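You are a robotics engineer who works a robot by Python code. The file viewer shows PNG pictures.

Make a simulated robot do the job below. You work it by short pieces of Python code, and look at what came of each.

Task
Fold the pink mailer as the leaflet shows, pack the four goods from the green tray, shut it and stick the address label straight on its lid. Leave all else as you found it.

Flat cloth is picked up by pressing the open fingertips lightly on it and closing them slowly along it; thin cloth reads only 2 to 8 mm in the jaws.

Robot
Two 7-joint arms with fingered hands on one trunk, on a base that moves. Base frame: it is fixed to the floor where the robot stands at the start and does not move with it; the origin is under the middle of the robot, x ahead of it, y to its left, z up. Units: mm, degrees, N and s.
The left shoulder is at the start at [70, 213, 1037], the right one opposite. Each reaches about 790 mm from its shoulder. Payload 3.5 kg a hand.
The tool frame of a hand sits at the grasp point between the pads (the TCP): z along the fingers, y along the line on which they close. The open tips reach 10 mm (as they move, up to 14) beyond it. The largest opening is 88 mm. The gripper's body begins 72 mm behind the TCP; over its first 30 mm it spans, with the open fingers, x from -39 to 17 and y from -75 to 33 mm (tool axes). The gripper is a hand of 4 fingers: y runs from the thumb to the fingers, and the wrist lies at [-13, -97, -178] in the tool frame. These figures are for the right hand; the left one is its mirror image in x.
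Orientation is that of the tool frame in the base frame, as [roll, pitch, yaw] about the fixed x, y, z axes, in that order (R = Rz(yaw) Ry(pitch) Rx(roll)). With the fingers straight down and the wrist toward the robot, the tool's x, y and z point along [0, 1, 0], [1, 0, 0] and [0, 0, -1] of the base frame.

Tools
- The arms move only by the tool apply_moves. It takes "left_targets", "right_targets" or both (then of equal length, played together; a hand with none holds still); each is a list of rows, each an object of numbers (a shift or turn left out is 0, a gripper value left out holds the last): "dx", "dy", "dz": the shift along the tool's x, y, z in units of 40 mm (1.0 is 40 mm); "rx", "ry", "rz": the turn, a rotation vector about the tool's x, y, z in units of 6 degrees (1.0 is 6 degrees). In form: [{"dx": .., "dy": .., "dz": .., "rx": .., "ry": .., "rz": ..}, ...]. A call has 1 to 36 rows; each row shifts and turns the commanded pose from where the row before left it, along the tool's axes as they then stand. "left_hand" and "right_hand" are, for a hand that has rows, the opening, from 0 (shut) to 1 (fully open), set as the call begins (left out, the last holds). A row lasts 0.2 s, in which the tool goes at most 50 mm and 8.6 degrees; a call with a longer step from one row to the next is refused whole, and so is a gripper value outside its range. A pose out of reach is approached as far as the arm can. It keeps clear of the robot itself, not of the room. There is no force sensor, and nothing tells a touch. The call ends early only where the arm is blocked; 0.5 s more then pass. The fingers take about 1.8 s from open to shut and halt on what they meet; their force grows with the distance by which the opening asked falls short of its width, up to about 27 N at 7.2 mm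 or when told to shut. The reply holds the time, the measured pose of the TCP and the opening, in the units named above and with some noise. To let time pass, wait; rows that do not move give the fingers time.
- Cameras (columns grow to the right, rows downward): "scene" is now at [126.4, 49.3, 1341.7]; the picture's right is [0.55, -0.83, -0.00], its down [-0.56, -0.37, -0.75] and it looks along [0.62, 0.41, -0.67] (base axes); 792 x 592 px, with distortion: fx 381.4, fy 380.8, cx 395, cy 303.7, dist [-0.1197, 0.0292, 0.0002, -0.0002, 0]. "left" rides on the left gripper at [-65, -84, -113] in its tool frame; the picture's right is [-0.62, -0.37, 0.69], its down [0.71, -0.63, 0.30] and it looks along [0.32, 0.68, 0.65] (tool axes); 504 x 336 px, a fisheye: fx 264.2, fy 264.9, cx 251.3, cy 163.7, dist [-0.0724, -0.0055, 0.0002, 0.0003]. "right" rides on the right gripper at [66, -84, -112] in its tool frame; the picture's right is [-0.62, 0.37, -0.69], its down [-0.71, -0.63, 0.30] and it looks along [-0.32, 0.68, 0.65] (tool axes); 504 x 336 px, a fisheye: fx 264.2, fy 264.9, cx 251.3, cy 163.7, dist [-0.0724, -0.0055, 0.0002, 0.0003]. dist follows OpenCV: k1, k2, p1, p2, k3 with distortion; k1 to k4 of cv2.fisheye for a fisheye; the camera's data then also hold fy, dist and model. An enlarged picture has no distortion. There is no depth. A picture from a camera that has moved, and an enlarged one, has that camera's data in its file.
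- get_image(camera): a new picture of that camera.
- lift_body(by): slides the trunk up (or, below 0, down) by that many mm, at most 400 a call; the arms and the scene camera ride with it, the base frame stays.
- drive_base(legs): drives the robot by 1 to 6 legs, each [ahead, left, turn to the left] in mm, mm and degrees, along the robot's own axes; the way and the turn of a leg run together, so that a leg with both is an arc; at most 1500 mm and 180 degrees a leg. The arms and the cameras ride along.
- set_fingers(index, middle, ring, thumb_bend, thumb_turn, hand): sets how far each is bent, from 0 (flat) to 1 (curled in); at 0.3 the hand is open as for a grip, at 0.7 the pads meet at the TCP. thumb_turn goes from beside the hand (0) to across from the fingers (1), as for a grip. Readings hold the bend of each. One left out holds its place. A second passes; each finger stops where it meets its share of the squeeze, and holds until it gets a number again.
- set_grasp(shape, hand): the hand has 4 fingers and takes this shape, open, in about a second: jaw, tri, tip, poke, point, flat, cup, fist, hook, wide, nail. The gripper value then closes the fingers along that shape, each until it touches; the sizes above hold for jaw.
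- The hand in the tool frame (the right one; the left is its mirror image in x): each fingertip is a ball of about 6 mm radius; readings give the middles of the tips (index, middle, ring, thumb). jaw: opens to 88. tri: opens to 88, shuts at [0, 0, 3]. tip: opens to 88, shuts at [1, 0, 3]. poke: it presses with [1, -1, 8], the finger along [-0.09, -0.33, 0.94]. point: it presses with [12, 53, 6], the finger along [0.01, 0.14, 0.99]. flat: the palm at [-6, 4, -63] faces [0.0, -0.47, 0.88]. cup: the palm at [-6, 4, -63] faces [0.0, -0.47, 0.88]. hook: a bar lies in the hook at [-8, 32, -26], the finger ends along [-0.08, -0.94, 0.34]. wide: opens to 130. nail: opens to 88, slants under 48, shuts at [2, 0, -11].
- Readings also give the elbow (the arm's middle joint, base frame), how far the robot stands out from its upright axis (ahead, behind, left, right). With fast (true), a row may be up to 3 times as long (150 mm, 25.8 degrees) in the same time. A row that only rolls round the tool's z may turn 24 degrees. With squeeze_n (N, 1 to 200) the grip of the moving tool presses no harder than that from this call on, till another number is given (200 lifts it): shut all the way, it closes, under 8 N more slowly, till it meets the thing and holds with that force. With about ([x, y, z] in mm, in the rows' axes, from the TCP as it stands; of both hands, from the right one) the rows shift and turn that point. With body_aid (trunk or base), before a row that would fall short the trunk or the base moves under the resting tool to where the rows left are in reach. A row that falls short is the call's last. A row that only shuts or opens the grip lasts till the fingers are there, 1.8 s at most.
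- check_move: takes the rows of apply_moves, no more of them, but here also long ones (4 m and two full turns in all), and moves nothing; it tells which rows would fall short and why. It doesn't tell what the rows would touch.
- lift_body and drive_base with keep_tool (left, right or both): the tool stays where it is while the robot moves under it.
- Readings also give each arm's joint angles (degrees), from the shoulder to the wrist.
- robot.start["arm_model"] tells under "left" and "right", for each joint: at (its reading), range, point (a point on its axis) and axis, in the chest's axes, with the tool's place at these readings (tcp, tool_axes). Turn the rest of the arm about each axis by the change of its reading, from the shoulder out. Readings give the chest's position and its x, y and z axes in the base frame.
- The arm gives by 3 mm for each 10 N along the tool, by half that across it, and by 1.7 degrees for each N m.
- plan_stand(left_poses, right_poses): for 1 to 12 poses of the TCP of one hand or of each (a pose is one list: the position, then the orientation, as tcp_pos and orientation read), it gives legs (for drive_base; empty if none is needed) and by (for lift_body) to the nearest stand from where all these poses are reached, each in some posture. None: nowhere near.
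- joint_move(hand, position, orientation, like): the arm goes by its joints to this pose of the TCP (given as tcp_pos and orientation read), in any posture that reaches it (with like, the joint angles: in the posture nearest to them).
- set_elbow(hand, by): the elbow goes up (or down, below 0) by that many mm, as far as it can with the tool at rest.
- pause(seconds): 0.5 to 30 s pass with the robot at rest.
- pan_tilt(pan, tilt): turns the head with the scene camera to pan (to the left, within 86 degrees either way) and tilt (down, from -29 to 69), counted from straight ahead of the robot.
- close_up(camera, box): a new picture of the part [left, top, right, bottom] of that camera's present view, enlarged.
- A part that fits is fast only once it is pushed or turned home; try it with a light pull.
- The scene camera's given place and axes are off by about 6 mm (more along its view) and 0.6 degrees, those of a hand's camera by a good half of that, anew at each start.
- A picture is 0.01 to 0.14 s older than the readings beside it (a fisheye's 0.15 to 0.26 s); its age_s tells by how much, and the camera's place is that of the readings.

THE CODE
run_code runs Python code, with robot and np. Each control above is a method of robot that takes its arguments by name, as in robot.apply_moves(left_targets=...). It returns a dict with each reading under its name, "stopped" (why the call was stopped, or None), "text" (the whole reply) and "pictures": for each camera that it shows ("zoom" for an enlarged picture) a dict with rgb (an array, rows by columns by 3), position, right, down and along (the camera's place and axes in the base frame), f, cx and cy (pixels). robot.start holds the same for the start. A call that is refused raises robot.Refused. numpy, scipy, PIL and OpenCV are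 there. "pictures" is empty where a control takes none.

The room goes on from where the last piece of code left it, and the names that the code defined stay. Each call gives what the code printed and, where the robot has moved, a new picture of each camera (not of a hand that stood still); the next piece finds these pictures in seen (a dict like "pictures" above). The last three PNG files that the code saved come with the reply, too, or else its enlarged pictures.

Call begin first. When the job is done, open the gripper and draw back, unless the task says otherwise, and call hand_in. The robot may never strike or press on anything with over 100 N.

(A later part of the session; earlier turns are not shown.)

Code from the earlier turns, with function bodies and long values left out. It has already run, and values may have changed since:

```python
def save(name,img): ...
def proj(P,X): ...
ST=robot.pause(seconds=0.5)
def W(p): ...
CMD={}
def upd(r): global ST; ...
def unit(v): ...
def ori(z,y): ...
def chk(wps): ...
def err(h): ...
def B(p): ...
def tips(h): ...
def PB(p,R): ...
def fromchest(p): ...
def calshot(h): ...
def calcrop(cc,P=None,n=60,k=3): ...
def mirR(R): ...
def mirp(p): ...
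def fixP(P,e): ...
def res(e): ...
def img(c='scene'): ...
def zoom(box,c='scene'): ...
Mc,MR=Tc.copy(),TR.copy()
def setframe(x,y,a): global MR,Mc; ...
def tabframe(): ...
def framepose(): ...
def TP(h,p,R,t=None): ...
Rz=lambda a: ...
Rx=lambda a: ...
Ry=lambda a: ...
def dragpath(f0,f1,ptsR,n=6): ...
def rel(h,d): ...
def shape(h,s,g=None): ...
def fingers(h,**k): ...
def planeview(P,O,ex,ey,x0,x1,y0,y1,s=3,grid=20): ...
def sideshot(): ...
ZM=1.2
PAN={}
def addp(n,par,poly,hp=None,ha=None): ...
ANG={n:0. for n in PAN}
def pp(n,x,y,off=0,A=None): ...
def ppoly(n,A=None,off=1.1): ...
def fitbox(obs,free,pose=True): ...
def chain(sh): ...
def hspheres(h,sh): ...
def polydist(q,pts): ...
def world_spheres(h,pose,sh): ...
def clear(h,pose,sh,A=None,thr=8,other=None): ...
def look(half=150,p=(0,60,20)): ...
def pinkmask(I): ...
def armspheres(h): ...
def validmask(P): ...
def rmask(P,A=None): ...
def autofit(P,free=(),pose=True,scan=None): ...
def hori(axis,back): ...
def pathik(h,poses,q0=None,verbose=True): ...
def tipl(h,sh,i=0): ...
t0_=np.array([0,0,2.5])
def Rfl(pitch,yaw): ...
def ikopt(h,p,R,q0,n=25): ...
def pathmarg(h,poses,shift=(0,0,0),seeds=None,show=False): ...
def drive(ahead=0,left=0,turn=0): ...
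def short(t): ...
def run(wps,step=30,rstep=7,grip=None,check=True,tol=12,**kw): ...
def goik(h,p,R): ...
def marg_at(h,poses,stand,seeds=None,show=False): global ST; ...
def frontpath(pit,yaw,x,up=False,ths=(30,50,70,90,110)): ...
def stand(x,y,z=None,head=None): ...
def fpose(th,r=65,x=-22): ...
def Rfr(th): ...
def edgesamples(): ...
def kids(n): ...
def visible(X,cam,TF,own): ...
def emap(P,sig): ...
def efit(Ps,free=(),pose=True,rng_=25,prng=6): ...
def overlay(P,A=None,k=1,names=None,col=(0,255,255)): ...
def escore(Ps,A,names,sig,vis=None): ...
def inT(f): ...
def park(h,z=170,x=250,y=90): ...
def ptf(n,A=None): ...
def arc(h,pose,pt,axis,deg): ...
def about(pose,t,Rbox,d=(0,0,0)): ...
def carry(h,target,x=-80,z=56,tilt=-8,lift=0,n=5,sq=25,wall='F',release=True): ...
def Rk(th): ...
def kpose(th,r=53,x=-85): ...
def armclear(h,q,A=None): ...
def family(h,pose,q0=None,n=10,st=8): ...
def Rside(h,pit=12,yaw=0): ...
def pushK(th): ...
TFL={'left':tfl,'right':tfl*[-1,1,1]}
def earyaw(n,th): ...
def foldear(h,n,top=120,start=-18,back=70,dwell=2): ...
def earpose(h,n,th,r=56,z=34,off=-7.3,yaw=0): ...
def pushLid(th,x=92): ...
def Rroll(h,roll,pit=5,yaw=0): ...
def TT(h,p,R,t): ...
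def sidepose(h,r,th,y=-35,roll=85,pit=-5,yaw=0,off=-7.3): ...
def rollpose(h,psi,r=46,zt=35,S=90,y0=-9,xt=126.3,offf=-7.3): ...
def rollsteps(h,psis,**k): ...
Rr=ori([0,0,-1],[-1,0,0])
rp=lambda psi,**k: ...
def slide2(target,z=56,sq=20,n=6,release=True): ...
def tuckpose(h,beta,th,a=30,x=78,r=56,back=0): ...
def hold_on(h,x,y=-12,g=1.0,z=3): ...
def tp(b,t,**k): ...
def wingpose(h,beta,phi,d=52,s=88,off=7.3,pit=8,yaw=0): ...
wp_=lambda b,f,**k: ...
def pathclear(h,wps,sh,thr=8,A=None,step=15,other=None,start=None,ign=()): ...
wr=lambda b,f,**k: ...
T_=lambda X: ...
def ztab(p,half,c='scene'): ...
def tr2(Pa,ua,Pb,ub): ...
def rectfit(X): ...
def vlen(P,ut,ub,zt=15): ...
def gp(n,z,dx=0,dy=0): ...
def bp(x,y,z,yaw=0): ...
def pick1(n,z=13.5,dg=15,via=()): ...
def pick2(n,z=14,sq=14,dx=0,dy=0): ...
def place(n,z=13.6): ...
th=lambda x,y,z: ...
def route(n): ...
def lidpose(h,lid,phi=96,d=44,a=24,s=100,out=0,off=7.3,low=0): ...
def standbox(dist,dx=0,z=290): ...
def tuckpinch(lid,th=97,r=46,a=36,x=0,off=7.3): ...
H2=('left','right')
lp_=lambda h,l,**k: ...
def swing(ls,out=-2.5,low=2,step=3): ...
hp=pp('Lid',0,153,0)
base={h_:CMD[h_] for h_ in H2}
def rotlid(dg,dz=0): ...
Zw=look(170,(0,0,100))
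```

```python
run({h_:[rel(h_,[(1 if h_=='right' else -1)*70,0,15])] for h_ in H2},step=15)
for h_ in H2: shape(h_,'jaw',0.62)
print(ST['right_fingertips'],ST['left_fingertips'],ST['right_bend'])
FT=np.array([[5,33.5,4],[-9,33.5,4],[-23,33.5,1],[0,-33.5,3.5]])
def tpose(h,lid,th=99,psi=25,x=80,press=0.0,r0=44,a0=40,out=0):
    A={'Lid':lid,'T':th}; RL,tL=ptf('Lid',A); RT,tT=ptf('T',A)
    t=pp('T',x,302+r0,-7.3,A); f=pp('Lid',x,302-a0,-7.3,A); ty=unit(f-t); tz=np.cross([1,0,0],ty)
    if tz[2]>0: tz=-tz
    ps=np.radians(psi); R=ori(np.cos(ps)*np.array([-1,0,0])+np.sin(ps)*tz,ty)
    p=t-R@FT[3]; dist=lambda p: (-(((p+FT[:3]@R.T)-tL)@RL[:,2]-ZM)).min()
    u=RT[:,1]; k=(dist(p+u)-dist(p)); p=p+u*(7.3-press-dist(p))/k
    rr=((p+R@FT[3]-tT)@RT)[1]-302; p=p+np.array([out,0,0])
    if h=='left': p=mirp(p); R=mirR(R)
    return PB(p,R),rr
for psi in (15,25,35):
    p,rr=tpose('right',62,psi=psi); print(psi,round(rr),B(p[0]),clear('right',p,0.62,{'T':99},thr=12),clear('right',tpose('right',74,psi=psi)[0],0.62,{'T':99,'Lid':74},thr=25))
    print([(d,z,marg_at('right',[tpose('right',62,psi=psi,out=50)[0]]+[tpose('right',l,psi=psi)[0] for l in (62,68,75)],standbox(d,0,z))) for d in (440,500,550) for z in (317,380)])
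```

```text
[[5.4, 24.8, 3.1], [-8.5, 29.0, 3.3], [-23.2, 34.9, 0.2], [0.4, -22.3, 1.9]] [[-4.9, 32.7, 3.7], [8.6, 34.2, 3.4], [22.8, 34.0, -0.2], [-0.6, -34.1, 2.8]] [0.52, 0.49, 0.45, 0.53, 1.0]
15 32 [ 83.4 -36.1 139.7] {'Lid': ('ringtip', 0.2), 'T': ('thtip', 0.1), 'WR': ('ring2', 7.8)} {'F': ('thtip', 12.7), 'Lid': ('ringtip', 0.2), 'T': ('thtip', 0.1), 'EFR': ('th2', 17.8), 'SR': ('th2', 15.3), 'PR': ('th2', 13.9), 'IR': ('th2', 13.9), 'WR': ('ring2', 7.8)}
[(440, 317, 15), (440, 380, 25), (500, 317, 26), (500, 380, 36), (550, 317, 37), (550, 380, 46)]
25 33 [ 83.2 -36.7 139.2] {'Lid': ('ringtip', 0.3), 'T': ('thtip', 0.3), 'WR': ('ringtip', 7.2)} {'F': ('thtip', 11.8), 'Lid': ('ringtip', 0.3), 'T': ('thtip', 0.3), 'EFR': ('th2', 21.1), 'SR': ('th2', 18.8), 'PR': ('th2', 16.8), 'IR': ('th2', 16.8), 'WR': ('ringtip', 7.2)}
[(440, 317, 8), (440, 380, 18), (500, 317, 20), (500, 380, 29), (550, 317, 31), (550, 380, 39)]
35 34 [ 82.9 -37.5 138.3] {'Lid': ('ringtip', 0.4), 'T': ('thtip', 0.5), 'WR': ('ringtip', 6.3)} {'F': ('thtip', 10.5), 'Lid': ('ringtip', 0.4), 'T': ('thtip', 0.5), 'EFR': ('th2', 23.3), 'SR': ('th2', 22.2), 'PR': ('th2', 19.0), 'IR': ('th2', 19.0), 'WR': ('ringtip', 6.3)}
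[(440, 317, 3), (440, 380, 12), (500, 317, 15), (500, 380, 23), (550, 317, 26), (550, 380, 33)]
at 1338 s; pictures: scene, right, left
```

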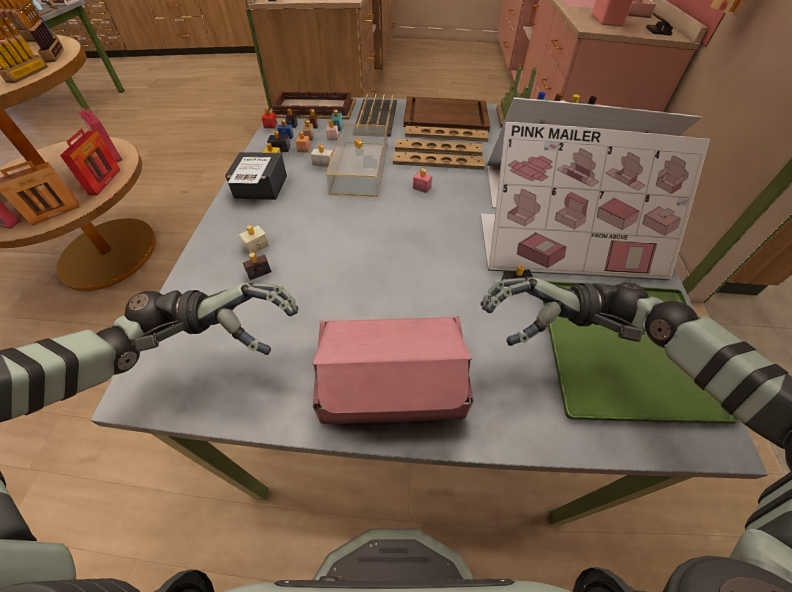

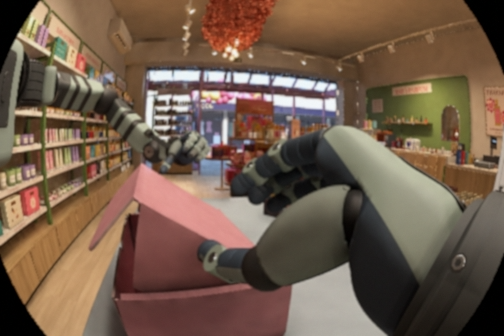

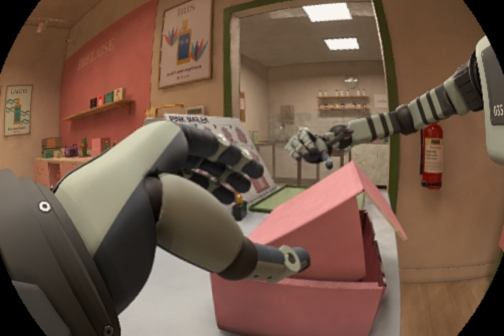

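```python
st=standbox(510,0,350); stand(*st)
run({h_:[CMD[h_]] for h_ in H2},grip={h_:1.0 for h_ in H2})
run({h_:[CMD[h_]] for h_ in H2},grip={h_:0.72 for h_ in H2}); upd(robot.pause(seconds=0.5))
print(ST['right_fingertips'],ST['left_fingertips'],ST['right_bend'],ST['left_bend'])
for h_ in H2: upd(robot.set_fingers(hand=h_,thumb_bend=0.14))
print(ST['right_fingertips'],ST['left_fingertips'],ST['right_bend'],ST['left_bend'])
upd(robot.pan_tilt(pan=0,tilt=50))
Zw=look(150,(0,0,80)); efit([Zw],free=['Lid','T','K','F'],pose=True,prng=2,rng_=4); save('a.png',overlay(Zw))
```

```text
stand [  97.1 -371.2  346.9] 7.0
[[5.4, 36.4, 2.9], [-9.6, 38.4, 3.0], [-23.0, 38.2, 0.1], [-0.3, -37.8, 3.0]] [[-5.7, 38.3, 3.3], [8.5, 36.7, 3.1], [23.0, 38.2, 0.5], [0.0, -39.3, 3.5]] [0.42, 0.41, 0.41, 0.39, 0.99] [0.41, 0.41, 0.41, 0.41, 0.99]
[[5.4, 36.4, 2.9], [-9.6, 38.4, 3.0], [-23.0, 38.2, 0.1], [-4.1, -60.3, -3.7]] [[-5.7, 38.3, 3.3], [8.5, 36.7, 3.1], [23.0, 38.2, 0.5], [2.8, -60.6, -3.7]] [0.42, 0.41, 0.41, 0.06, 0.99] [0.41, 0.41, 0.41, 0.14, 0.99]
pose [ 33.2 136.6   7.1] {'Lid': 62.5, 'T': 73.5, 'K': 88.0, 'F': 81.5}
at 1353 s; pictures: scene, right, left, a.png
```

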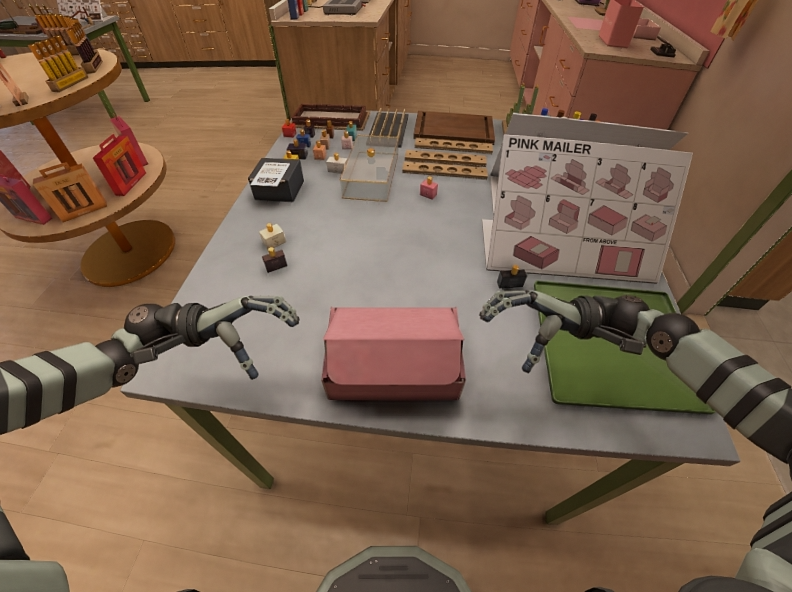

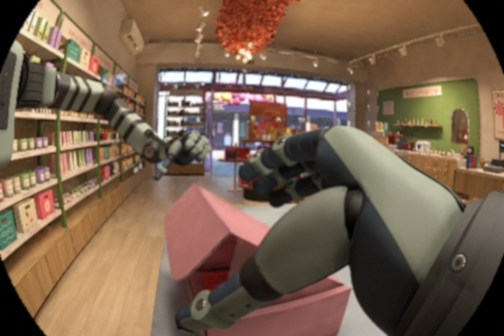

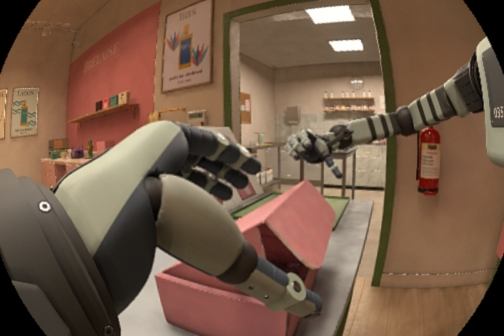

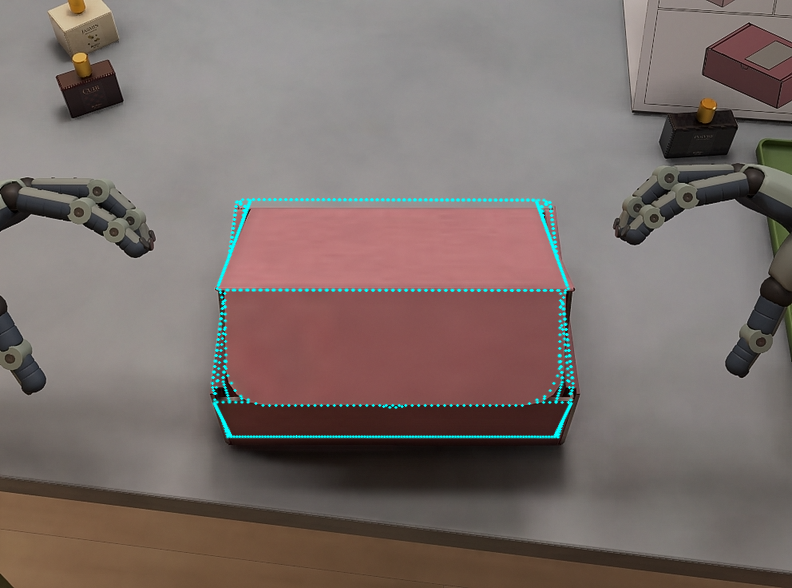

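```python
Zc=look(85,(0,-20,75)); save('a.png',np.clip(Zc['rgb']*1.4,0,255))
```

```text
at 1353 s; pictures: a.png
```

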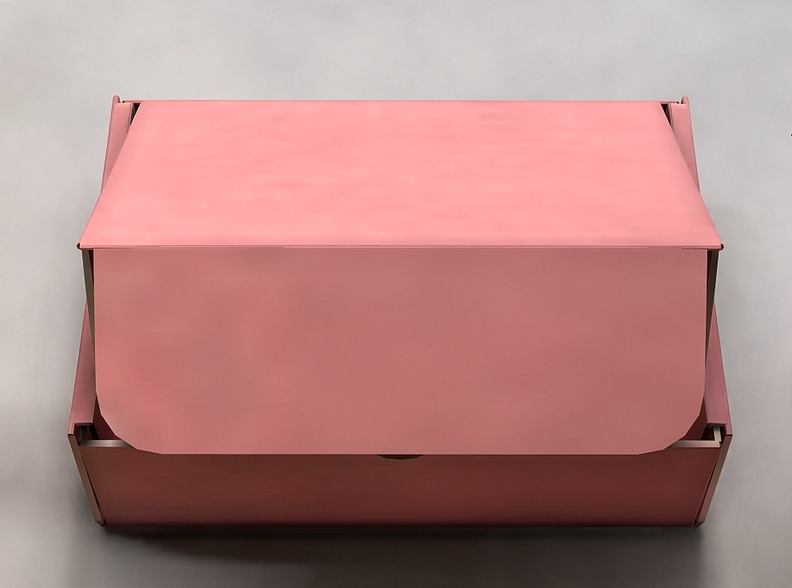

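```python
from scipy.optimize import least_squares
print({n:PAN[n]['poly'].tolist() for n in ('SR','PR','IR','EFR','EKR')})
def cornerfit(P,obs,free,prior=0.05):
    x0=np.r_[framepose(),[ANG[n] for n in free]]
    def res(x):
        setframe(*x[:3]); A=dict(zip(free,x[3:])); r=[]
        for (n,fx,fy,off),uv in obs:
            d=proj(P,W(pp(n,fx,fy,off,A)))[0]-np.array([np.nan if c is None else c for c in uv]); r+=[c for c in d if c==c]
        return np.r_[r,prior*(x[3:]-x0[3:])]
    s=least_squares(res,x0,diff_step=1e-4,x_scale=1.0); r=res(s.x); ANG.update(dict(zip(free,map(float,s.x[3:]))))
    print('pose',s.x[:3],dict(zip(free,s.x[3:].round(1))),'res',r.round(1))
print([ (n,pp(*n).round(1)) for n in [('SR',117.5,-76.5,-1.1),('SR',194,-76.5,-1.1),('SR',194,76.5,-1.1)]])
```

```text
{'SR': [[117.5, -77.5], [195.5, -77.5], [195.5, 77.5], [117.5, 77.5]], 'PR': [[195.5, -73.5], [202.0, -73.5], [202.0, 73.5], [195.5, 73.5]], 'IR': [[202.0, -73.5], [277.0, -70.5], [277.0, -55.0], [280.0, -53.0], [280.0, -27.0], [277.0, -25.0], [277.0, 25.0], [280.0, 27.0], [280.0, 53.0], [277.0, 55.0], [277.0, 70.5], [202.0, 73.5]], 'EFR': [[115.5, -80.0], [183.0, -80.0], [187.0, -83.0], [187.0, -136.0], [163.0, -149.0], [115.5, -151.0]], 'EKR': [[115.5, 80.0], [183.0, 80.0], [187.0, 83.0], [187.0, 136.0], [163.0, 149.0], [115.5, 151.0]]}
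[(('SR', 117.5, -76.5, -1.1), array([118.6, -76.5,   1.2])), (('SR', 194, -76.5, -1.1), array([118.6, -76.5,  77.7])), (('SR', 194, 76.5, -1.1), array([118.6,  76.5,  77.7]))]
at 1353 s; pictures: none, as the robot has not moved
```

```python
obs=[(('SL',-117.5,-77.5,-1.1),(99,526)),(('SR',117.5,-77.5,-1.1),(702,526)),(('SL',-195.5,-77.5,-1.1),(68,434)),(('SR',195.5,-77.5,-1.1),(732,434)),
(('SL',-195.5,77.5,-1.1),(114,96)),(('SR',195.5,77.5,-1.1),(688,96)),
(('Lid',-107.5,302,-1.1),(None,246)),(('Lid',107.5,302,-1.1),(None,246)),(('Lid',0,153,-1.1),(None,100)),
(('T',-82,374,-1.1),(163,454)),(('T',82,374,-1.1),(638,454)),(('T',-102.5,302,-1.1),(93,None)),(('T',102.5,302,-1.1),(707,None)),(('F',-105,-153,-1.1),(None,447)),(('F',105,-153,-1.1),(None,447))]
cornerfit(Zc,obs,['K','Lid','T','F','SL','SR'])
save('a.png',overlay(Zc))
print(pp('T',0,374),pp('Lid',0,302),pp('F',30,-153),pp('K',0,153))
```

```text
pose [ 35.6 131.4   7.1] {'K': np.float64(90.7), 'Lid': np.float64(57.0), 'T': np.float64(82.4), 'F': np.float64(86.7), 'SL': np.float64(89.4), 'SR': np.float64(89.3)} res [ 0.7  0.5 -1.6  0.4  0.5 -0.5  0.3 -0.4 -0.6 -0.1 -0.3  0.5  0.6  1.  -0.5 -2.3 -0.8  2.1 -0.7  0.7  0.3 -0.   0.   0.1 -0.3  0.4  0.3 -0.  -0. ]
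[  0.  -96.5 102.2] [  0.  -50.2 157.5] [ 30.  -80.9  77.6] [ 0.  75.6 77.7]
at 1353 s; pictures: a.png
```

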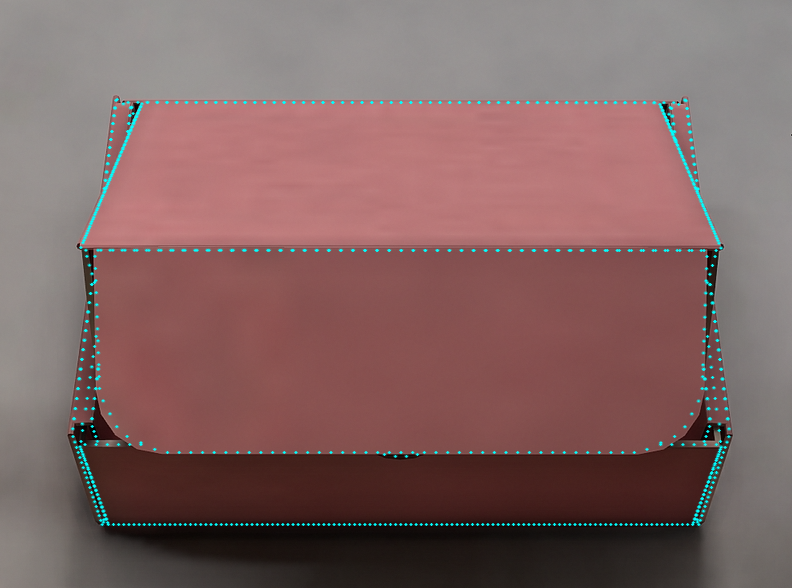

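```python
ANG.update(T=76,WL=88,WR=88)
for h_ in H2: upd(robot.set_fingers(hand=h_,thumb_bend=0.03))
print(ST['right_fingertips'][3],ST['left_fingertips'][3])
FT=np.array([[5.3,37.5,3.1],[-9,37.7,3.0],[-23,38.2,0.3],[0,-38,3.2]])
tq=lambda h,l,**k: tpose(h,l,**{**dict(th=107,psi=25,x=78,r0=50,a0=44),**k})
p,rr=tq('right',57); print(rr,B(p[0]),clear('right',p,0.72,{'T':107},thr=12), clear('right',tq('right',68)[0],0.72,{'T':107,'Lid':68},thr=12))
nL=-ptf('Lid')[0][:,2]
up=lambda p,d: (p[0]+MR@(nL*d),p[1])
A0={h_:up(tq(h_,57,out=75)[0],10) for h_ in H2}; A1={h_:up(tq(h_,57)[0],8) for h_ in H2}
for h_ in H2: print(pathclear(h_,[A0[h_],A1[h_]],0.72,6,A={'T':107}))
for h_ in H2:
    tt=B(A1[h_][0]+A1[h_][1]@np.array(ST[h_+'_fingertips'][3])); RT,tT=ptf('T'); print('thumb rel. tuck',((tt-tT)@RT).round(1))
print(short(chk({h_:[A0[h_],A1[h_]] for h_ in H2})))
```

```text
[-4.3, -62.8, -4.9] [2.6, -63.7, -6.1]
46.39612857233118 [ 80.9 -35.8 132. ] {'Lid': ('ringtip', -0.2), 'T': ('thtip', 0.1), 'WR': ('ring2', 7.6)} {'F': ('thtip', 3.7), 'Lid': ('ringtip', -0.2), 'T': ('thtip', 0.1), 'PR': ('th2', 11.9), 'IR': ('th2', 11.9), 'WR': ('ring2', 7.6)}
{'T': (('thtip', -2.3), [-93.0, -31.0, 139.0]), 'WL': (('thtip', 5.6), [-106.0, -31.0, 139.0])}
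{'T': (('thtip', -2.3), [93.0, -31.0, 139.0]), 'WR': (('thtip', 5.6), [106.0, -31.0, 139.0])}
thumb rel. tuck [-87.5 361.7   7.3]
thumb rel. tuck [ 87.2 361.5   9.6]
every row is in reach
at 1355 s; pictures: scene, left
```

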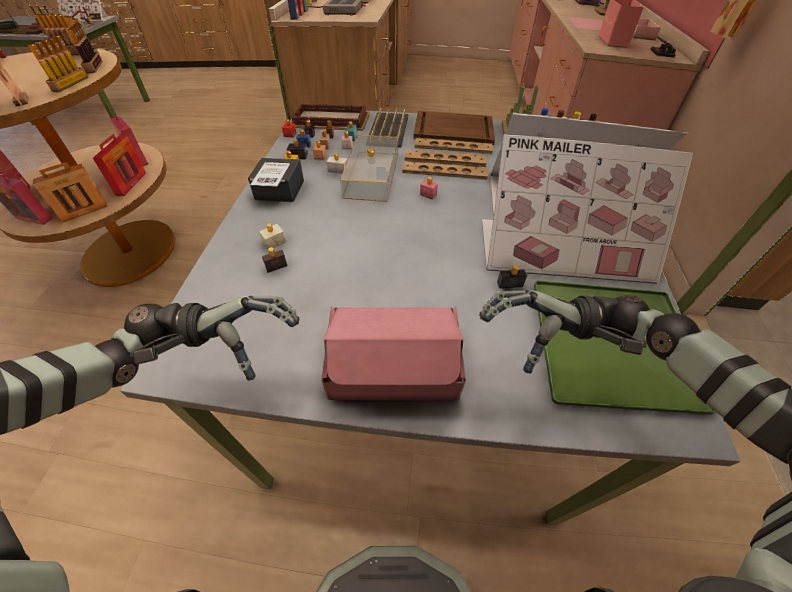

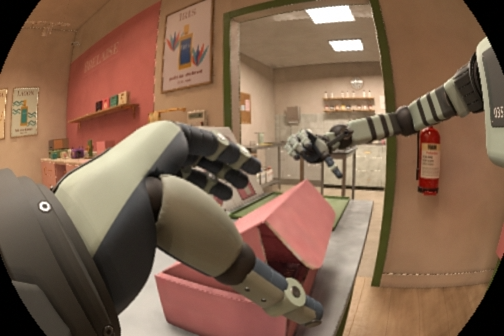

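```python
FT=np.array([[5.3,33.5,3.3],[-9,33.7,3.3],[-23,34,0.3],[0,-33.5,3.2]])
def tg(h,l,g,**k):
    p,rr=tpose(h,l,**{**dict(th=107,psi=25,x=78,r0=46,a0=40),**k}); w=6.5+43.5*g
    return (p[0]-p[1][:,1]*(w-33.5),p[1])
print(tpose('right',57,th=107,psi=25,x=78,r0=46,a0=40)[1])
for h_ in H2: upd(robot.set_fingers(hand=h_,index=0.3,middle=0.3,ring=0.3))
print(ST['right_fingertips'],ST['left_fingertips'])
A0={h_:up(tg(h_,57,1.0,out=75),7) for h_ in H2}; A1={h_:up(tg(h_,57,1.0),5) for h_ in H2}
RT,tT=ptf('T'); RL,tL=ptf('Lid')
for h_ in H2:
    X=B(A1[h_][0]+np.array(ST[h_+'_fingertips'])@A1[h_][1].T); print('thumb rel. tuck',((X[3]-tT)@RT).round(1),'fingers rel. lid',((X[:3]-tL)@RL).round(1).tolist())
print(short(chk({h_:[A0[h_],A1[h_]] for h_ in H2})))
run({h_:[A0[h_]] for h_ in H2},step=20)
for h_ in H2: print(h_,tips(h_),err(h_)[0])
```

```text
39.011957030384735
[[4.3, 46.0, 4.0], [-8.8, 50.1, 2.0], [-23.8, 49.7, 0.6], [-4.3, -62.8, -4.9]] [[-5.0, 48.9, 2.2], [8.8, 50.4, 2.5], [23.5, 50.1, 0.1], [2.6, -63.7, -6.1]]
thumb rel. tuck [-87.5 378.3  -2.1] fingers rel. lid [[-76.8, 266.7, -22.7], [-82.4, 255.2, -17.3], [-90.7, 245.0, -10.5]]
thumb rel. tuck [ 87.2 378.1   0.1] fingers rel. lid [[75.5, 267.1, -19.6], [82.8, 255.6, -17.2], [90.4, 244.8, -9.9]]
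every row is in reach
left [[-152.3   -8.   159.6]
 [-157.8   -1.2  148.9]
 [-166.2    3.9  137.7]
 [-162.9 -108.   107.6]] [-0.4 -1.3 -1.1]
right [[ 150.5   -8.9  159.7]
 [ 157.7   -0.3  150.1]
 [ 165.3    5.   138.2]
 [ 161.6 -105.1  107.5]] [-0.2 -0.1  0.2]
at 1358 s; pictures: scene, right, left
```

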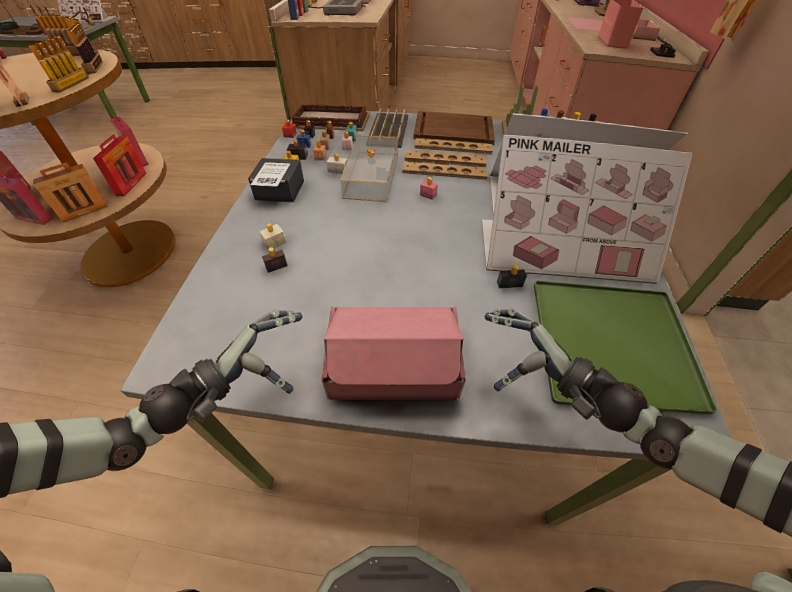

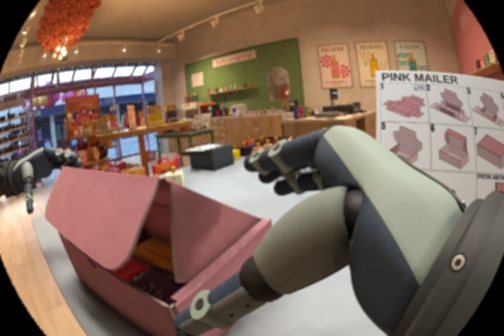

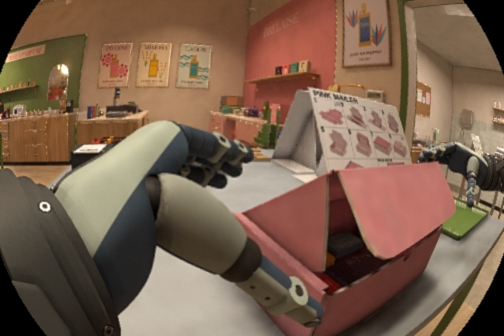

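```python
def tg(h,lid,th,r=42,a=50,psi=25,x=76,off=7.3,offt=7.3,out=0):
    A={'Lid':lid,'T':th}; t=pp('T',x,302+r,-offt,A); f=pp('Lid',x,302-a,-off,A); ps=np.radians(psi)
    def mk(v):
        ty=np.array([0,np.cos(v[0]),np.sin(v[0])]); tz=np.array([0,ty[2],-ty[1]]); R=ori(np.cos(ps)*np.array([-1,0,0])+np.sin(ps)*tz,ty)
        p=t-R@np.array([0,-v[1],3.2]); return p,R,(p+R@np.array([-23,v[1],0.3])-f)[1:]
    s=least_squares(lambda v:mk(v)[2],[0.4,35]); p,R,_=mk(s.x); p=p+np.array([out,0,0])
    if h=='left': p=mirp(p); R=mirR(R)
    return PB(p,R),float((s.x[1]-6.5)/43.5)
for l,t_,k in [(57,70,dict(off=13,offt=10)),(57,76,{}),(57,90,{}),(58,107,{}),(63,107,{}),(68,106,{})]:
    p,g=tg('right',l,t_,**k); print(l,t_,round(g,2),B(p[0]),clear('right',p,g,{'Lid':l,'T':max(t_,76)},thr=10))
seq=[tg('right',57,70,off=13,offt=10,out=70)[0]]+[tg('right',l,t_)[0] for l,t_ in [(57,76),(58,107),(68,106)]]
print(marg_at('right',seq,standbox(510,0,347)))
```

```text
57 70 0.84 [ 78.9 -48.1 151.5] {'Lid': ('ringtip', 5.9), 'T': ('thtip', 7.5)}
57 76 0.76 [ 78.9 -48.  146. ] {'Lid': ('ringtip', 0.2), 'T': ('thtip', 0.4), 'WR': ('ring2', 8.7)}
57 90 0.69 [ 78.9 -46.  141.5] {'Lid': ('ringtip', 0.1), 'T': ('thtip', 0.3), 'WR': ('ring2', 9.0)}
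58 107 0.58 [ 78.9 -43.3 135.1] {'Lid': ('ringtip', 0.1), 'T': ('thtip', 0.3), 'WR': ('ring2', 9.5)}
63 107 0.58 [ 78.9 -47.9 124.5] {'Lid': ('ringtip', 0.1), 'T': ('thtip', 0.3), 'WR': ('ring2', 9.5)}
68 106 0.59 [ 78.9 -51.8 113.8] {'F': ('thtip', 7.1), 'Lid': ('ringtip', 0.1), 'T': ('thtip', 0.3), 'WR': ('ring2', 9.4)}
22
at 1358 s; pictures: none, as the robot has not moved
```

```python
def tgo(l,t_,step=2.5,**k):
    P_={h_:tg(h_,l,t_,**k) for h_ in H2}
    run({h_:[P_[h_][0]] for h_ in H2},grip={h_:min(P_[h_][1],1) for h_ in H2},step=step,rstep=3 if step>5 else 2)
    print(l,t_,[ (tips(h_)[[2,3]].ravel().round().tolist(),err(h_)[0].round(1).tolist()) for h_ in H2])
tgo(57,68,step=12,off=14,offt=10,out=70)
tgo(57,68,step=10,off=14,offt=10)
Zc=look(110,(0,-20,75)); save('a.png',overlay(Zc))
tgo(57,74,off=6.3)
for t_ in (82,90,98,106): tgo(57.5,t_,off=6.3)
ANG.update(T=104,Lid=58)
Zc=look(110,(0,-20,75)); save('b.png',overlay(Zc))
```

```text
57 68 [([-160.0, -2.0, 144.0, -147.0, -92.0, 142.0], [-0.2, -1.1, 0.9]), ([159.0, 0.0, 146.0, 146.0, -87.0, 144.0], [0.0, 0.3, 2.3])]
57 68 [([-88.0, -2.0, 143.0, -76.0, -92.0, 141.0], [0.7, -1.4, 0.1]), ([89.0, 1.0, 144.0, 77.0, -90.0, 142.0], [0.2, 0.8, 0.5])]
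57 74 [([-89.0, -6.0, 136.0, -77.0, -85.0, 135.0], [-0.1, -1.1, 0.4]), ([89.0, -5.0, 138.0, 77.0, -88.0, 137.0], [1.0, -0.5, 2.1])]
57.5 82 [([-90.0, -6.0, 135.0, -78.0, -86.0, 129.0], [-0.9, -1.2, -0.5]), ([88.0, -5.0, 137.0, 76.0, -84.0, 129.0], [-0.8, 0.2, 1.0])]
57.5 90 [([-88.0, -6.0, 136.0, -76.0, -67.0, 133.0], [-0.0, -1.8, 0.3]), ([87.0, -7.0, 135.0, 76.0, -68.0, 129.0], [-1.6, -0.3, -0.3])]
57.5 98 [([-88.0, 2.0, 139.0, -76.0, -76.0, 122.0], [0.3, -2.0, -0.3]), ([88.0, -6.0, 136.0, 76.0, -77.0, 122.0], [-0.6, -1.2, 0.2])]
57.5 106 [([-88.0, -6.0, 136.0, -75.0, -75.0, 116.0], [0.8, -1.5, 0.5]), ([88.0, -6.0, 136.0, 77.0, -71.0, 119.0], [-0.2, -1.0, 0.3])]
at 1368 s; pictures: scene, right, left, a.png, b.png
```

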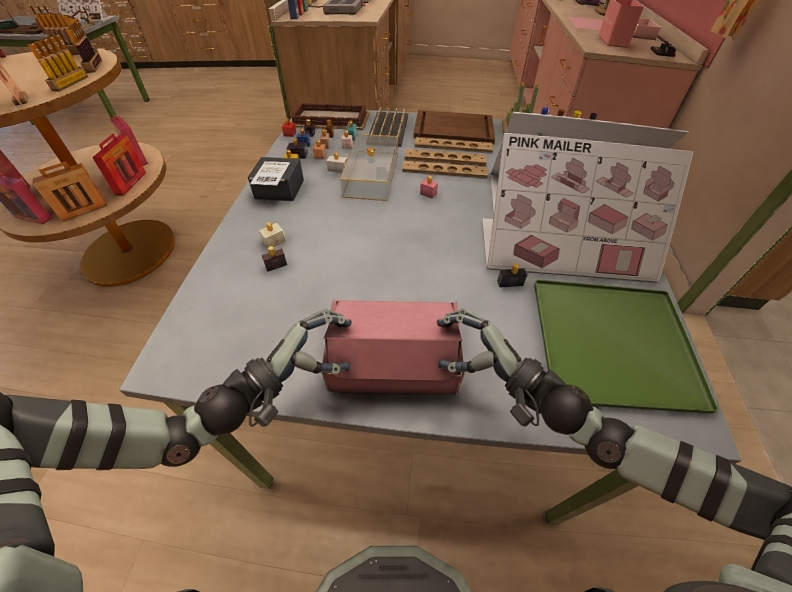

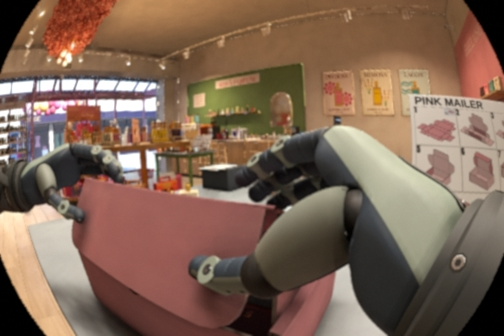

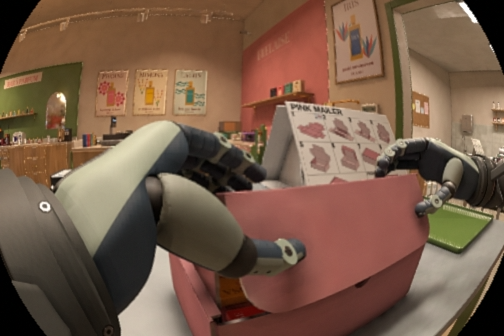

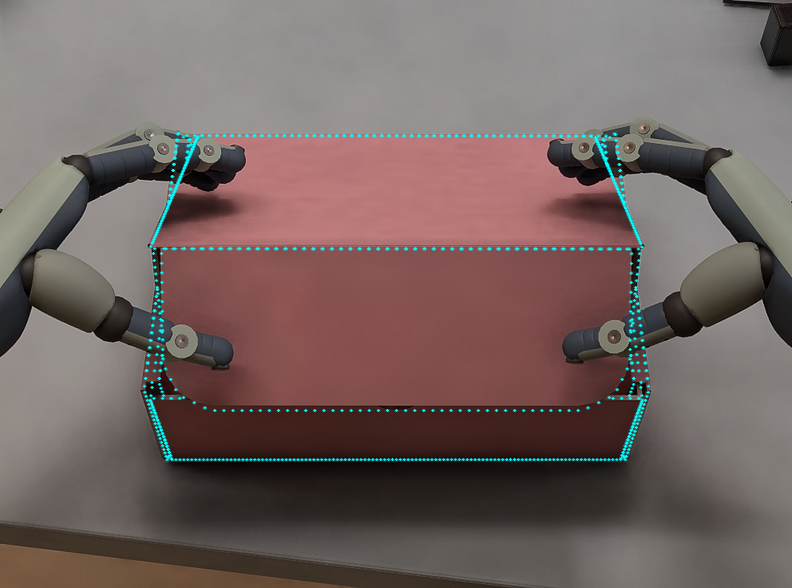

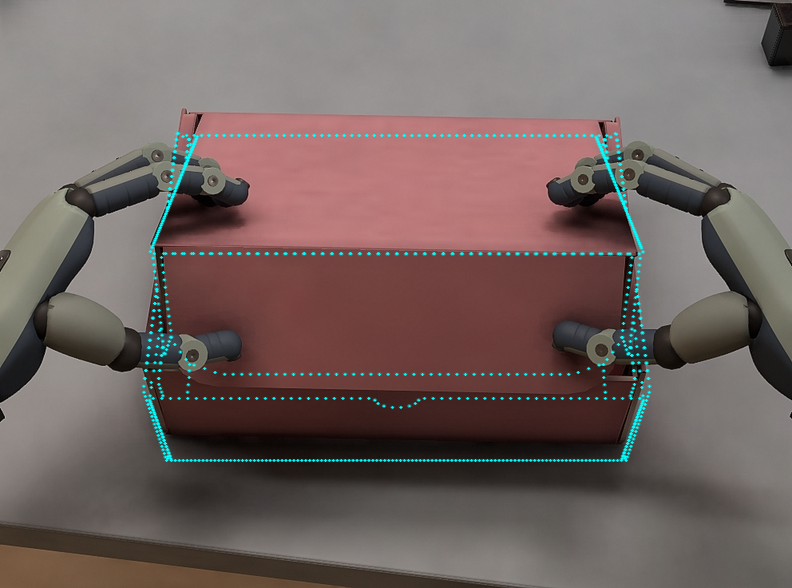

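```python
run({h_:[rel(h_,[0,-12,4])] for h_ in H2},grip={h_:0.95 for h_ in H2},step=3)
run({h_:[rel(h_,[(1 if h_=='right' else -1)*80,0,10])] for h_ in H2},step=15)
setframe(34,146,6); 
Zc=look(85,(0,-20,75)); save('a.png',np.clip(Zc['rgb']*1.4,0,255))
```

```text
at 1371 s; pictures: scene, right, left, a.png
```

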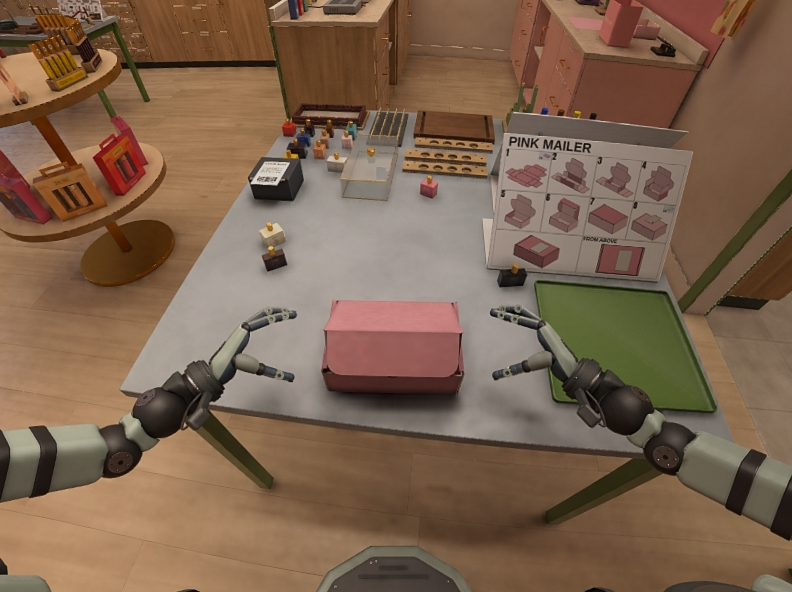

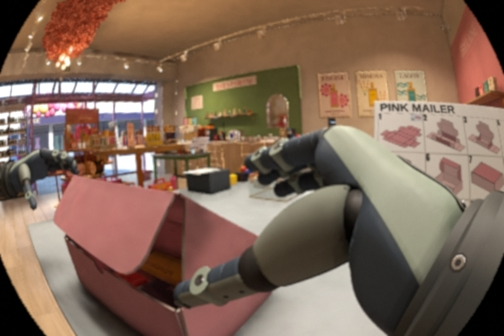

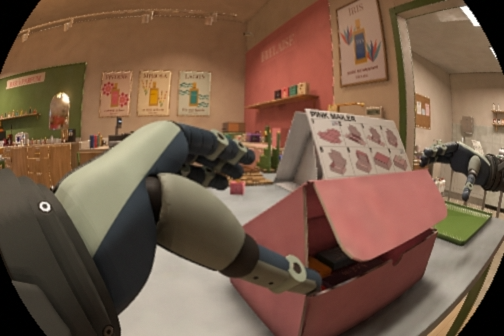

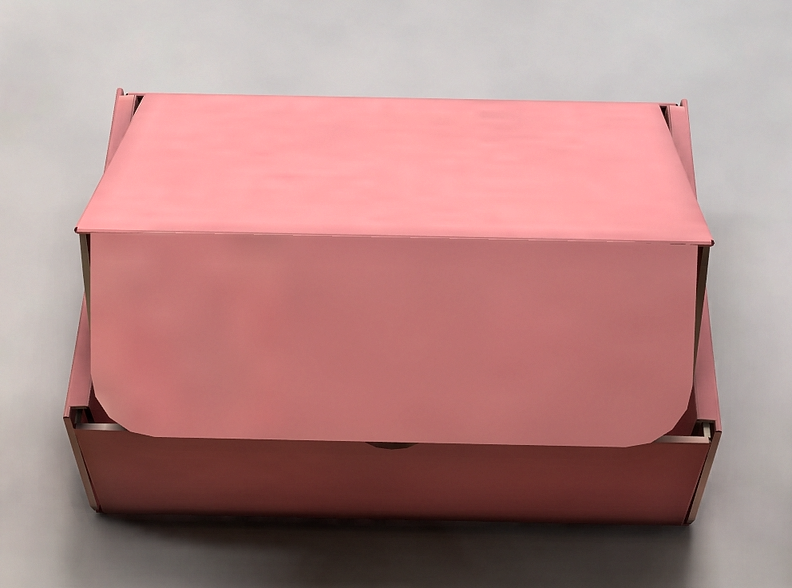

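```python
def closedobs(c):
    return [(('SL',-117.5,-77.5,-1.1),c[0]),(('SR',117.5,-77.5,-1.1),c[1]),(('SL',-195.5,-77.5,-1.1),c[2]),(('SR',195.5,-77.5,-1.1),c[3]),(('SL',-195.5,77.5,-1.1),c[4]),(('SR',195.5,77.5,-1.1),c[5])]
obs=closedobs([(95,512),(690,525),(64,417),(721,432),(118,89),(687,99)])+[(('Lid',-107.5,302,-1.1),(None,230)),(('Lid',107.5,302,-1.1),(None,242)),(('Lid',0,153,-1.1),(None,98)),(('F',-105,-153,-1.1),(None,430)),(('F',105,-153,-1.1),(None,443))]
ANG.update(T=76,Lid=56)
cornerfit(Zc,obs,['K','Lid','F'])
for hh in H2:
    P=img(hh); best=[]
    for t_ in (66,72,78,84):
        uv=proj(P,W(pp('T',(82 if hh=='right' else -82),374,0,{'T':t_})))[0]; uc=proj(P,W(pp('T',(102.5 if hh=='right' else -102.5),302,0)))[0]; best.append((t_,(uv-uc).round()))
    print(hh,uc.round(),best)
print(TFL)
def brace(x=-15,gap=0,z=52,yaw=-6): return TP('left',[x,77.6+6.5+gap,z],Rside('left',12,yaw),TFL['left'])
print(clear('left',brace(),'flat',thr=15))
for psi in (50,65):
    p,g=tg('right',56,107,psi=psi,x=12); cr=pp('T',0,302,0,{'Lid':56})
    seq=[arc('right',p,cr,[1,0,0],-42),arc('right',p,cr,[1,0,0],-20),p,tg('right',68,106,psi=psi,x=12)[0]]
    print(psi,g,clear('right',p,g,{'T':107},thr=12,other=('left',brace(),'flat')),clear('right',seq[0],g,thr=12))
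    print([(d,dx,z,marg_at('right',seq,standbox(d,dx,z)),marg_at('left',[brace(-150,30),brace()],standbox(d,dx,z))) for d,dx,z in [(525,0,347),(525,-60,347),(480,-60,347),(480,-100,300),(525,-60,280),(500,0,280)]])
```

```text
pose [ 34.3 143.6   5.7] {'K': np.float64(90.9), 'Lid': np.float64(56.7), 'F': np.float64(86.8)} res [-0.2  0.6  0.4  0.9 -0.1 -0.5  0.5 -1.3 -0.7 -0.4 -0.   0.8 -0.5  0.5 -0.   0.2 -0.2  0.   0.   0. ]
left [313. 184.] [(66, array([68., 69.])), (72, array([62., 74.])), (78, array([55., 78.])), (84, array([49., 82.]))]
right [182. 188.] [(66, array([-69.,  67.])), (72, array([-62.,  73.])), (78, array([-56.,  77.])), (84, array([-49.,  80.]))]
{'left': array([  9.4,  89.2, -15.7]), 'right': array([ -9. ,  88.8, -17.1])}
{'K': ('mid1', -7.1), 'Lid': ('palm', -7.3), 'EKL': ('palm', -5.8), 'SL': ('palm', -11.0), 'PL': ('palm', -11.0), 'IL': ('palm', -7.0), 'WL': ('palm', -6.3)}
50 0.6043444516360849 {'Lid': ('ringtip', 1.3), 'T': ('thtip', 0.5)} {'Lid': ('ring1', -6.9), 'T': ('palm', 8.2)}
[(525, 0, 347, 18, -27), (525, -60, 347, 16, -15), (480, -60, 347, 7, 34), (480, -100, 300, -2, 45), (525, -60, 280, 10, 25), (500, 0, 280, 7, 24)]
65 0.6137093959319156 {'Lid': ('ringtip', 1.4), 'T': ('thtip', 0.6)} {'Lid': ('idx2', -7.1), 'T': ('thtip', 9.2)}
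[(525, 0, 347, 16, -27), (525, -60, 347, 13, -15), (480, -60, 347, 4, 34), (480, -100, 300, -13, 45), (525, -60, 280, 6, 25), (500, 0, 280, 6, 24)]
at 1371 s; pictures: none, as the robot has not moved
```

```python
ANG.update(T=75)
for yaw in (-12,-18,-24): print(yaw,clear('left',brace(-5,yaw=yaw),'flat',thr=15))
def tslide(lid,back,lift=0,psi=50,x=12):
    p,g=tg('right',lid,107,psi=psi,x=x); RL=ptf('Lid',{'Lid':lid})[0]
    return (p[0]+MR@(RL[:,1]*back-RL[:,2]*lift),p[1])
for b in (38,28,14,0): print(b,clear('right',tslide(56.7,b,2),0.6,{'T':[75,75,90,107][[38,28,14,0].index(b)]},thr=12))
seq=[tslide(56.7,40,40),tslide(56.7,38,2),tslide(56.7,0,2),tslide(68,0,-1),tslide(80,0,-1)]
print([(d,dx,z,marg_at('right',seq,standbox(d,dx,z)),marg_at('left',[brace(-150,30,yaw=-18),brace(-5,yaw=-18)],standbox(d,dx,z))) for d,dx,z in [(500,-40,310),(500,-60,280),(490,-30,330),(510,-60,300),(480,0,330),(480,-30,380)]])
```

```text
-12 {'K': ('palm', -11.7), 'Lid': ('palm', -11.7), 'EKL': ('palm', -14.2), 'SL': ('palm', -14.9), 'PL': ('palm', -12.8), 'IL': ('palm', -12.0), 'WL': ('palm', -8.8)}
-18 {'K': ('palm', -8.9), 'Lid': ('palm', -5.2), 'EKL': ('palm', -8.9), 'SL': ('palm', -11.0), 'PL': ('palm', -7.5), 'IL': ('palm', -7.0), 'WL': ('palm', -4.1)}
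-24 {'K': ('idxtip', -3.9), 'Lid': ('idxtip', -0.9), 'EKL': ('palm', 2.7), 'SL': ('palm', 0.3), 'PL': ('th1', 3.5), 'IL': ('palm', 4.0), 'WL': ('palm', 5.7)}
38 {'Lid': ('ringtip', 1.9), 'T': ('midtip', 6.7)}
28 {'Lid': ('ringtip', 1.9), 'T': ('thtip', 4.9)}
14 {'Lid': ('ringtip', 1.9), 'T': ('thtip', 2.0)}
0 {'Lid': ('ringtip', 1.9), 'T': ('thtip', -0.2)}
[(500, -40, 310, -5, -26), (500, -60, 280, -10, -15), (490, -30, 330, -8, -27), (510, -60, 300, -2, -28), (480, 0, 330, -10, -26), (480, -30, 380, 3, -35)]
at 1371 s; pictures: none, as the robot has not moved
```

```python
def brace(x=-10,gap=0,z=56): return TP('left',[x,77.0+6.3+gap,z],Rz(2.9)@mirR(Rr),[-2.5,0,2.5])
print(clear('left',brace(),1.0,thr=15))
def tslide(lid,back,lift=0,psi=50,x=20):
    p,g=tg('right',lid,107,psi=psi,x=x); RL=ptf('Lid',{'Lid':lid})[0]
    return (p[0]+MR@(RL[:,1]*back-RL[:,2]*lift),p[1])
for psi in (42,50):
  seq=[tslide(56.7,34,25,psi),tslide(56.7,32,2,psi),tslide(56.7,0,2,psi),tslide(70,0,-1,psi)]
  print(psi,clear('right',seq[2],0.6,{'T':107},thr=12,other=('left',brace(),1.0)))
  print([(d,dx,z,marg_at('right',seq,standbox(d,dx,z)),marg_at('left',[brace(-10,30,130),brace()],standbox(d,dx,z))) for d,dx,z in [(525,0,347),(510,0,310),(500,30,330),(525,30,300),(500,0,380),(490,50,330)]])
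```

```text
{'K': ('th2', -0.5), 'Lid': ('th2', -0.2)}
42 {'Lid': ('palm', -1.1), 'T': ('palm', -1.1), 'WR': ('palm', 7.4)}
[(525, 0, 347, 13, 16), (510, 0, 310, 6, 24), (500, 30, 330, 8, 31), (525, 30, 300, 10, 24), (500, 0, 380, 12, 26), (490, 50, 330, 8, 35)]
50 {'Lid': ('ringtip', 1.9), 'T': ('thtip', -0.2)}
[(525, 0, 347, 11, 16), (510, 0, 310, 4, 24), (500, 30, 330, 6, 31), (525, 30, 300, 9, 24), (500, 0, 380, 9, 26), (490, 50, 330, 6, 35)]
at 1371 s; pictures: none, as the robot has not moved
```

```python
lw=[TP('left',[-210,20,170],mirR(Rr),t0_),brace(-120,35,130),brace(-10,30,110),brace(-10,12,56)]
rw=[(lambda p:(p[0]+MR@np.array([120,-10,25]),p[1]))(tslide(56.7,34,25)),tslide(56.7,34,25)]
print(pathclear('left',lw,1.0,12),short(chk({'left':lw+[brace()]})))
print(pathclear('right',rw,0.6,12,other=('left',brace(),1.0)),short(chk({'right':rw+[tslide(56.7,32,2),tslide(56.7,0,2),tslide(70,0,-1)]})))
run({'left':lw},grip={'left':1.0},step=25)
print(tips('left'),err('left')[0])
run({'left':[brace(-10,0,56)]},step=3); print(tips('left'),err('left')[0])
run({'right':rw},grip={'right':0.6},step=20); print(ST['right_fingertips'])
Zc=look(110,(0,0,75)); save('a.png',overlay(Zc))
```

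```text
{'K': (('th2', 11.5), [-10.0, 98.0, 58.0]), 'Lid': (('th2', 11.6), [-10.0, 98.0, 58.0])} every row is in reach
{} every row is in reach
[[ 38.5  93.7  54. ]
 [ 37.4 106.9  52.3]
 [ 38.7 122.   57.2]
 [-60.9  93.8  55.8]] [-0.7 -1.7 -1.5]
[[ 39.3  81.6  55.8]
 [ 38.2  94.8  54.1]
 [ 39.5 109.9  59. ]
 [-60.1  81.7  57.6]] [ 0.1 -1.8  0.3]
[[5.4, 32.3, 3.2], [-9.8, 32.2, 2.8], [-23.0, 33.2, 0.6], [0.3, -33.1, 3.1]]
at 1383 s; pictures: scene, right, left, a.png
```

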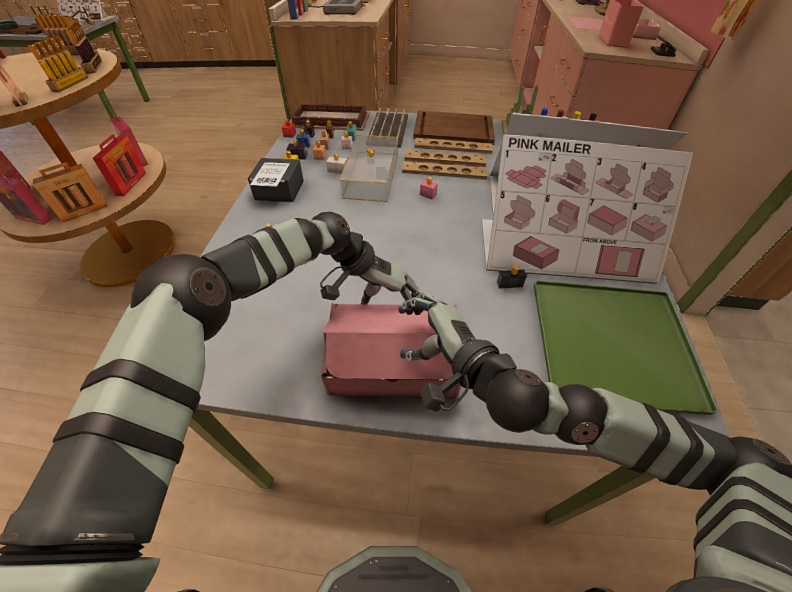

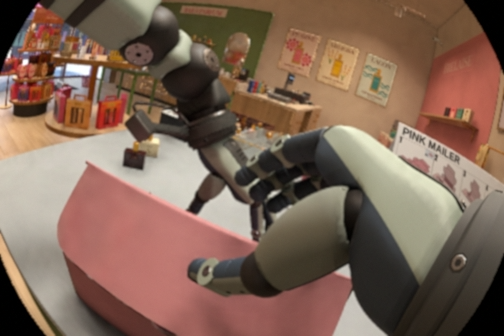

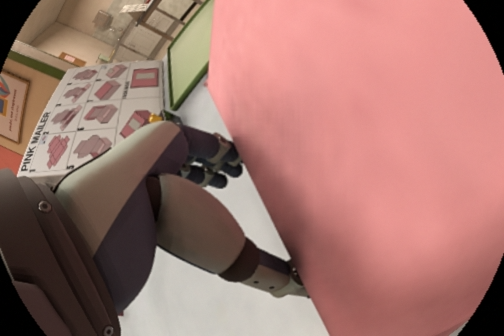

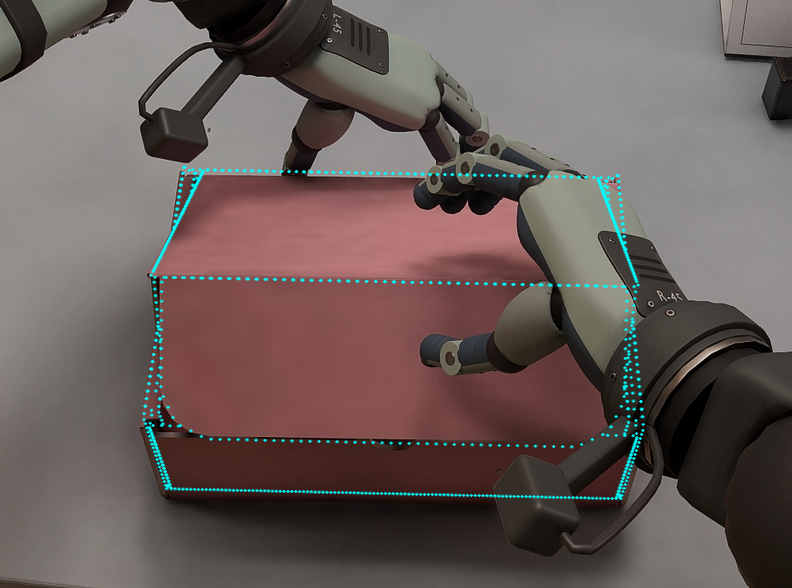

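```python
Zc=look(85,(0,-20,75)); save('a.png',np.clip(Zc['rgb']*1.4,0,255))
```

```text
at 1385 s; pictures: a.png
```

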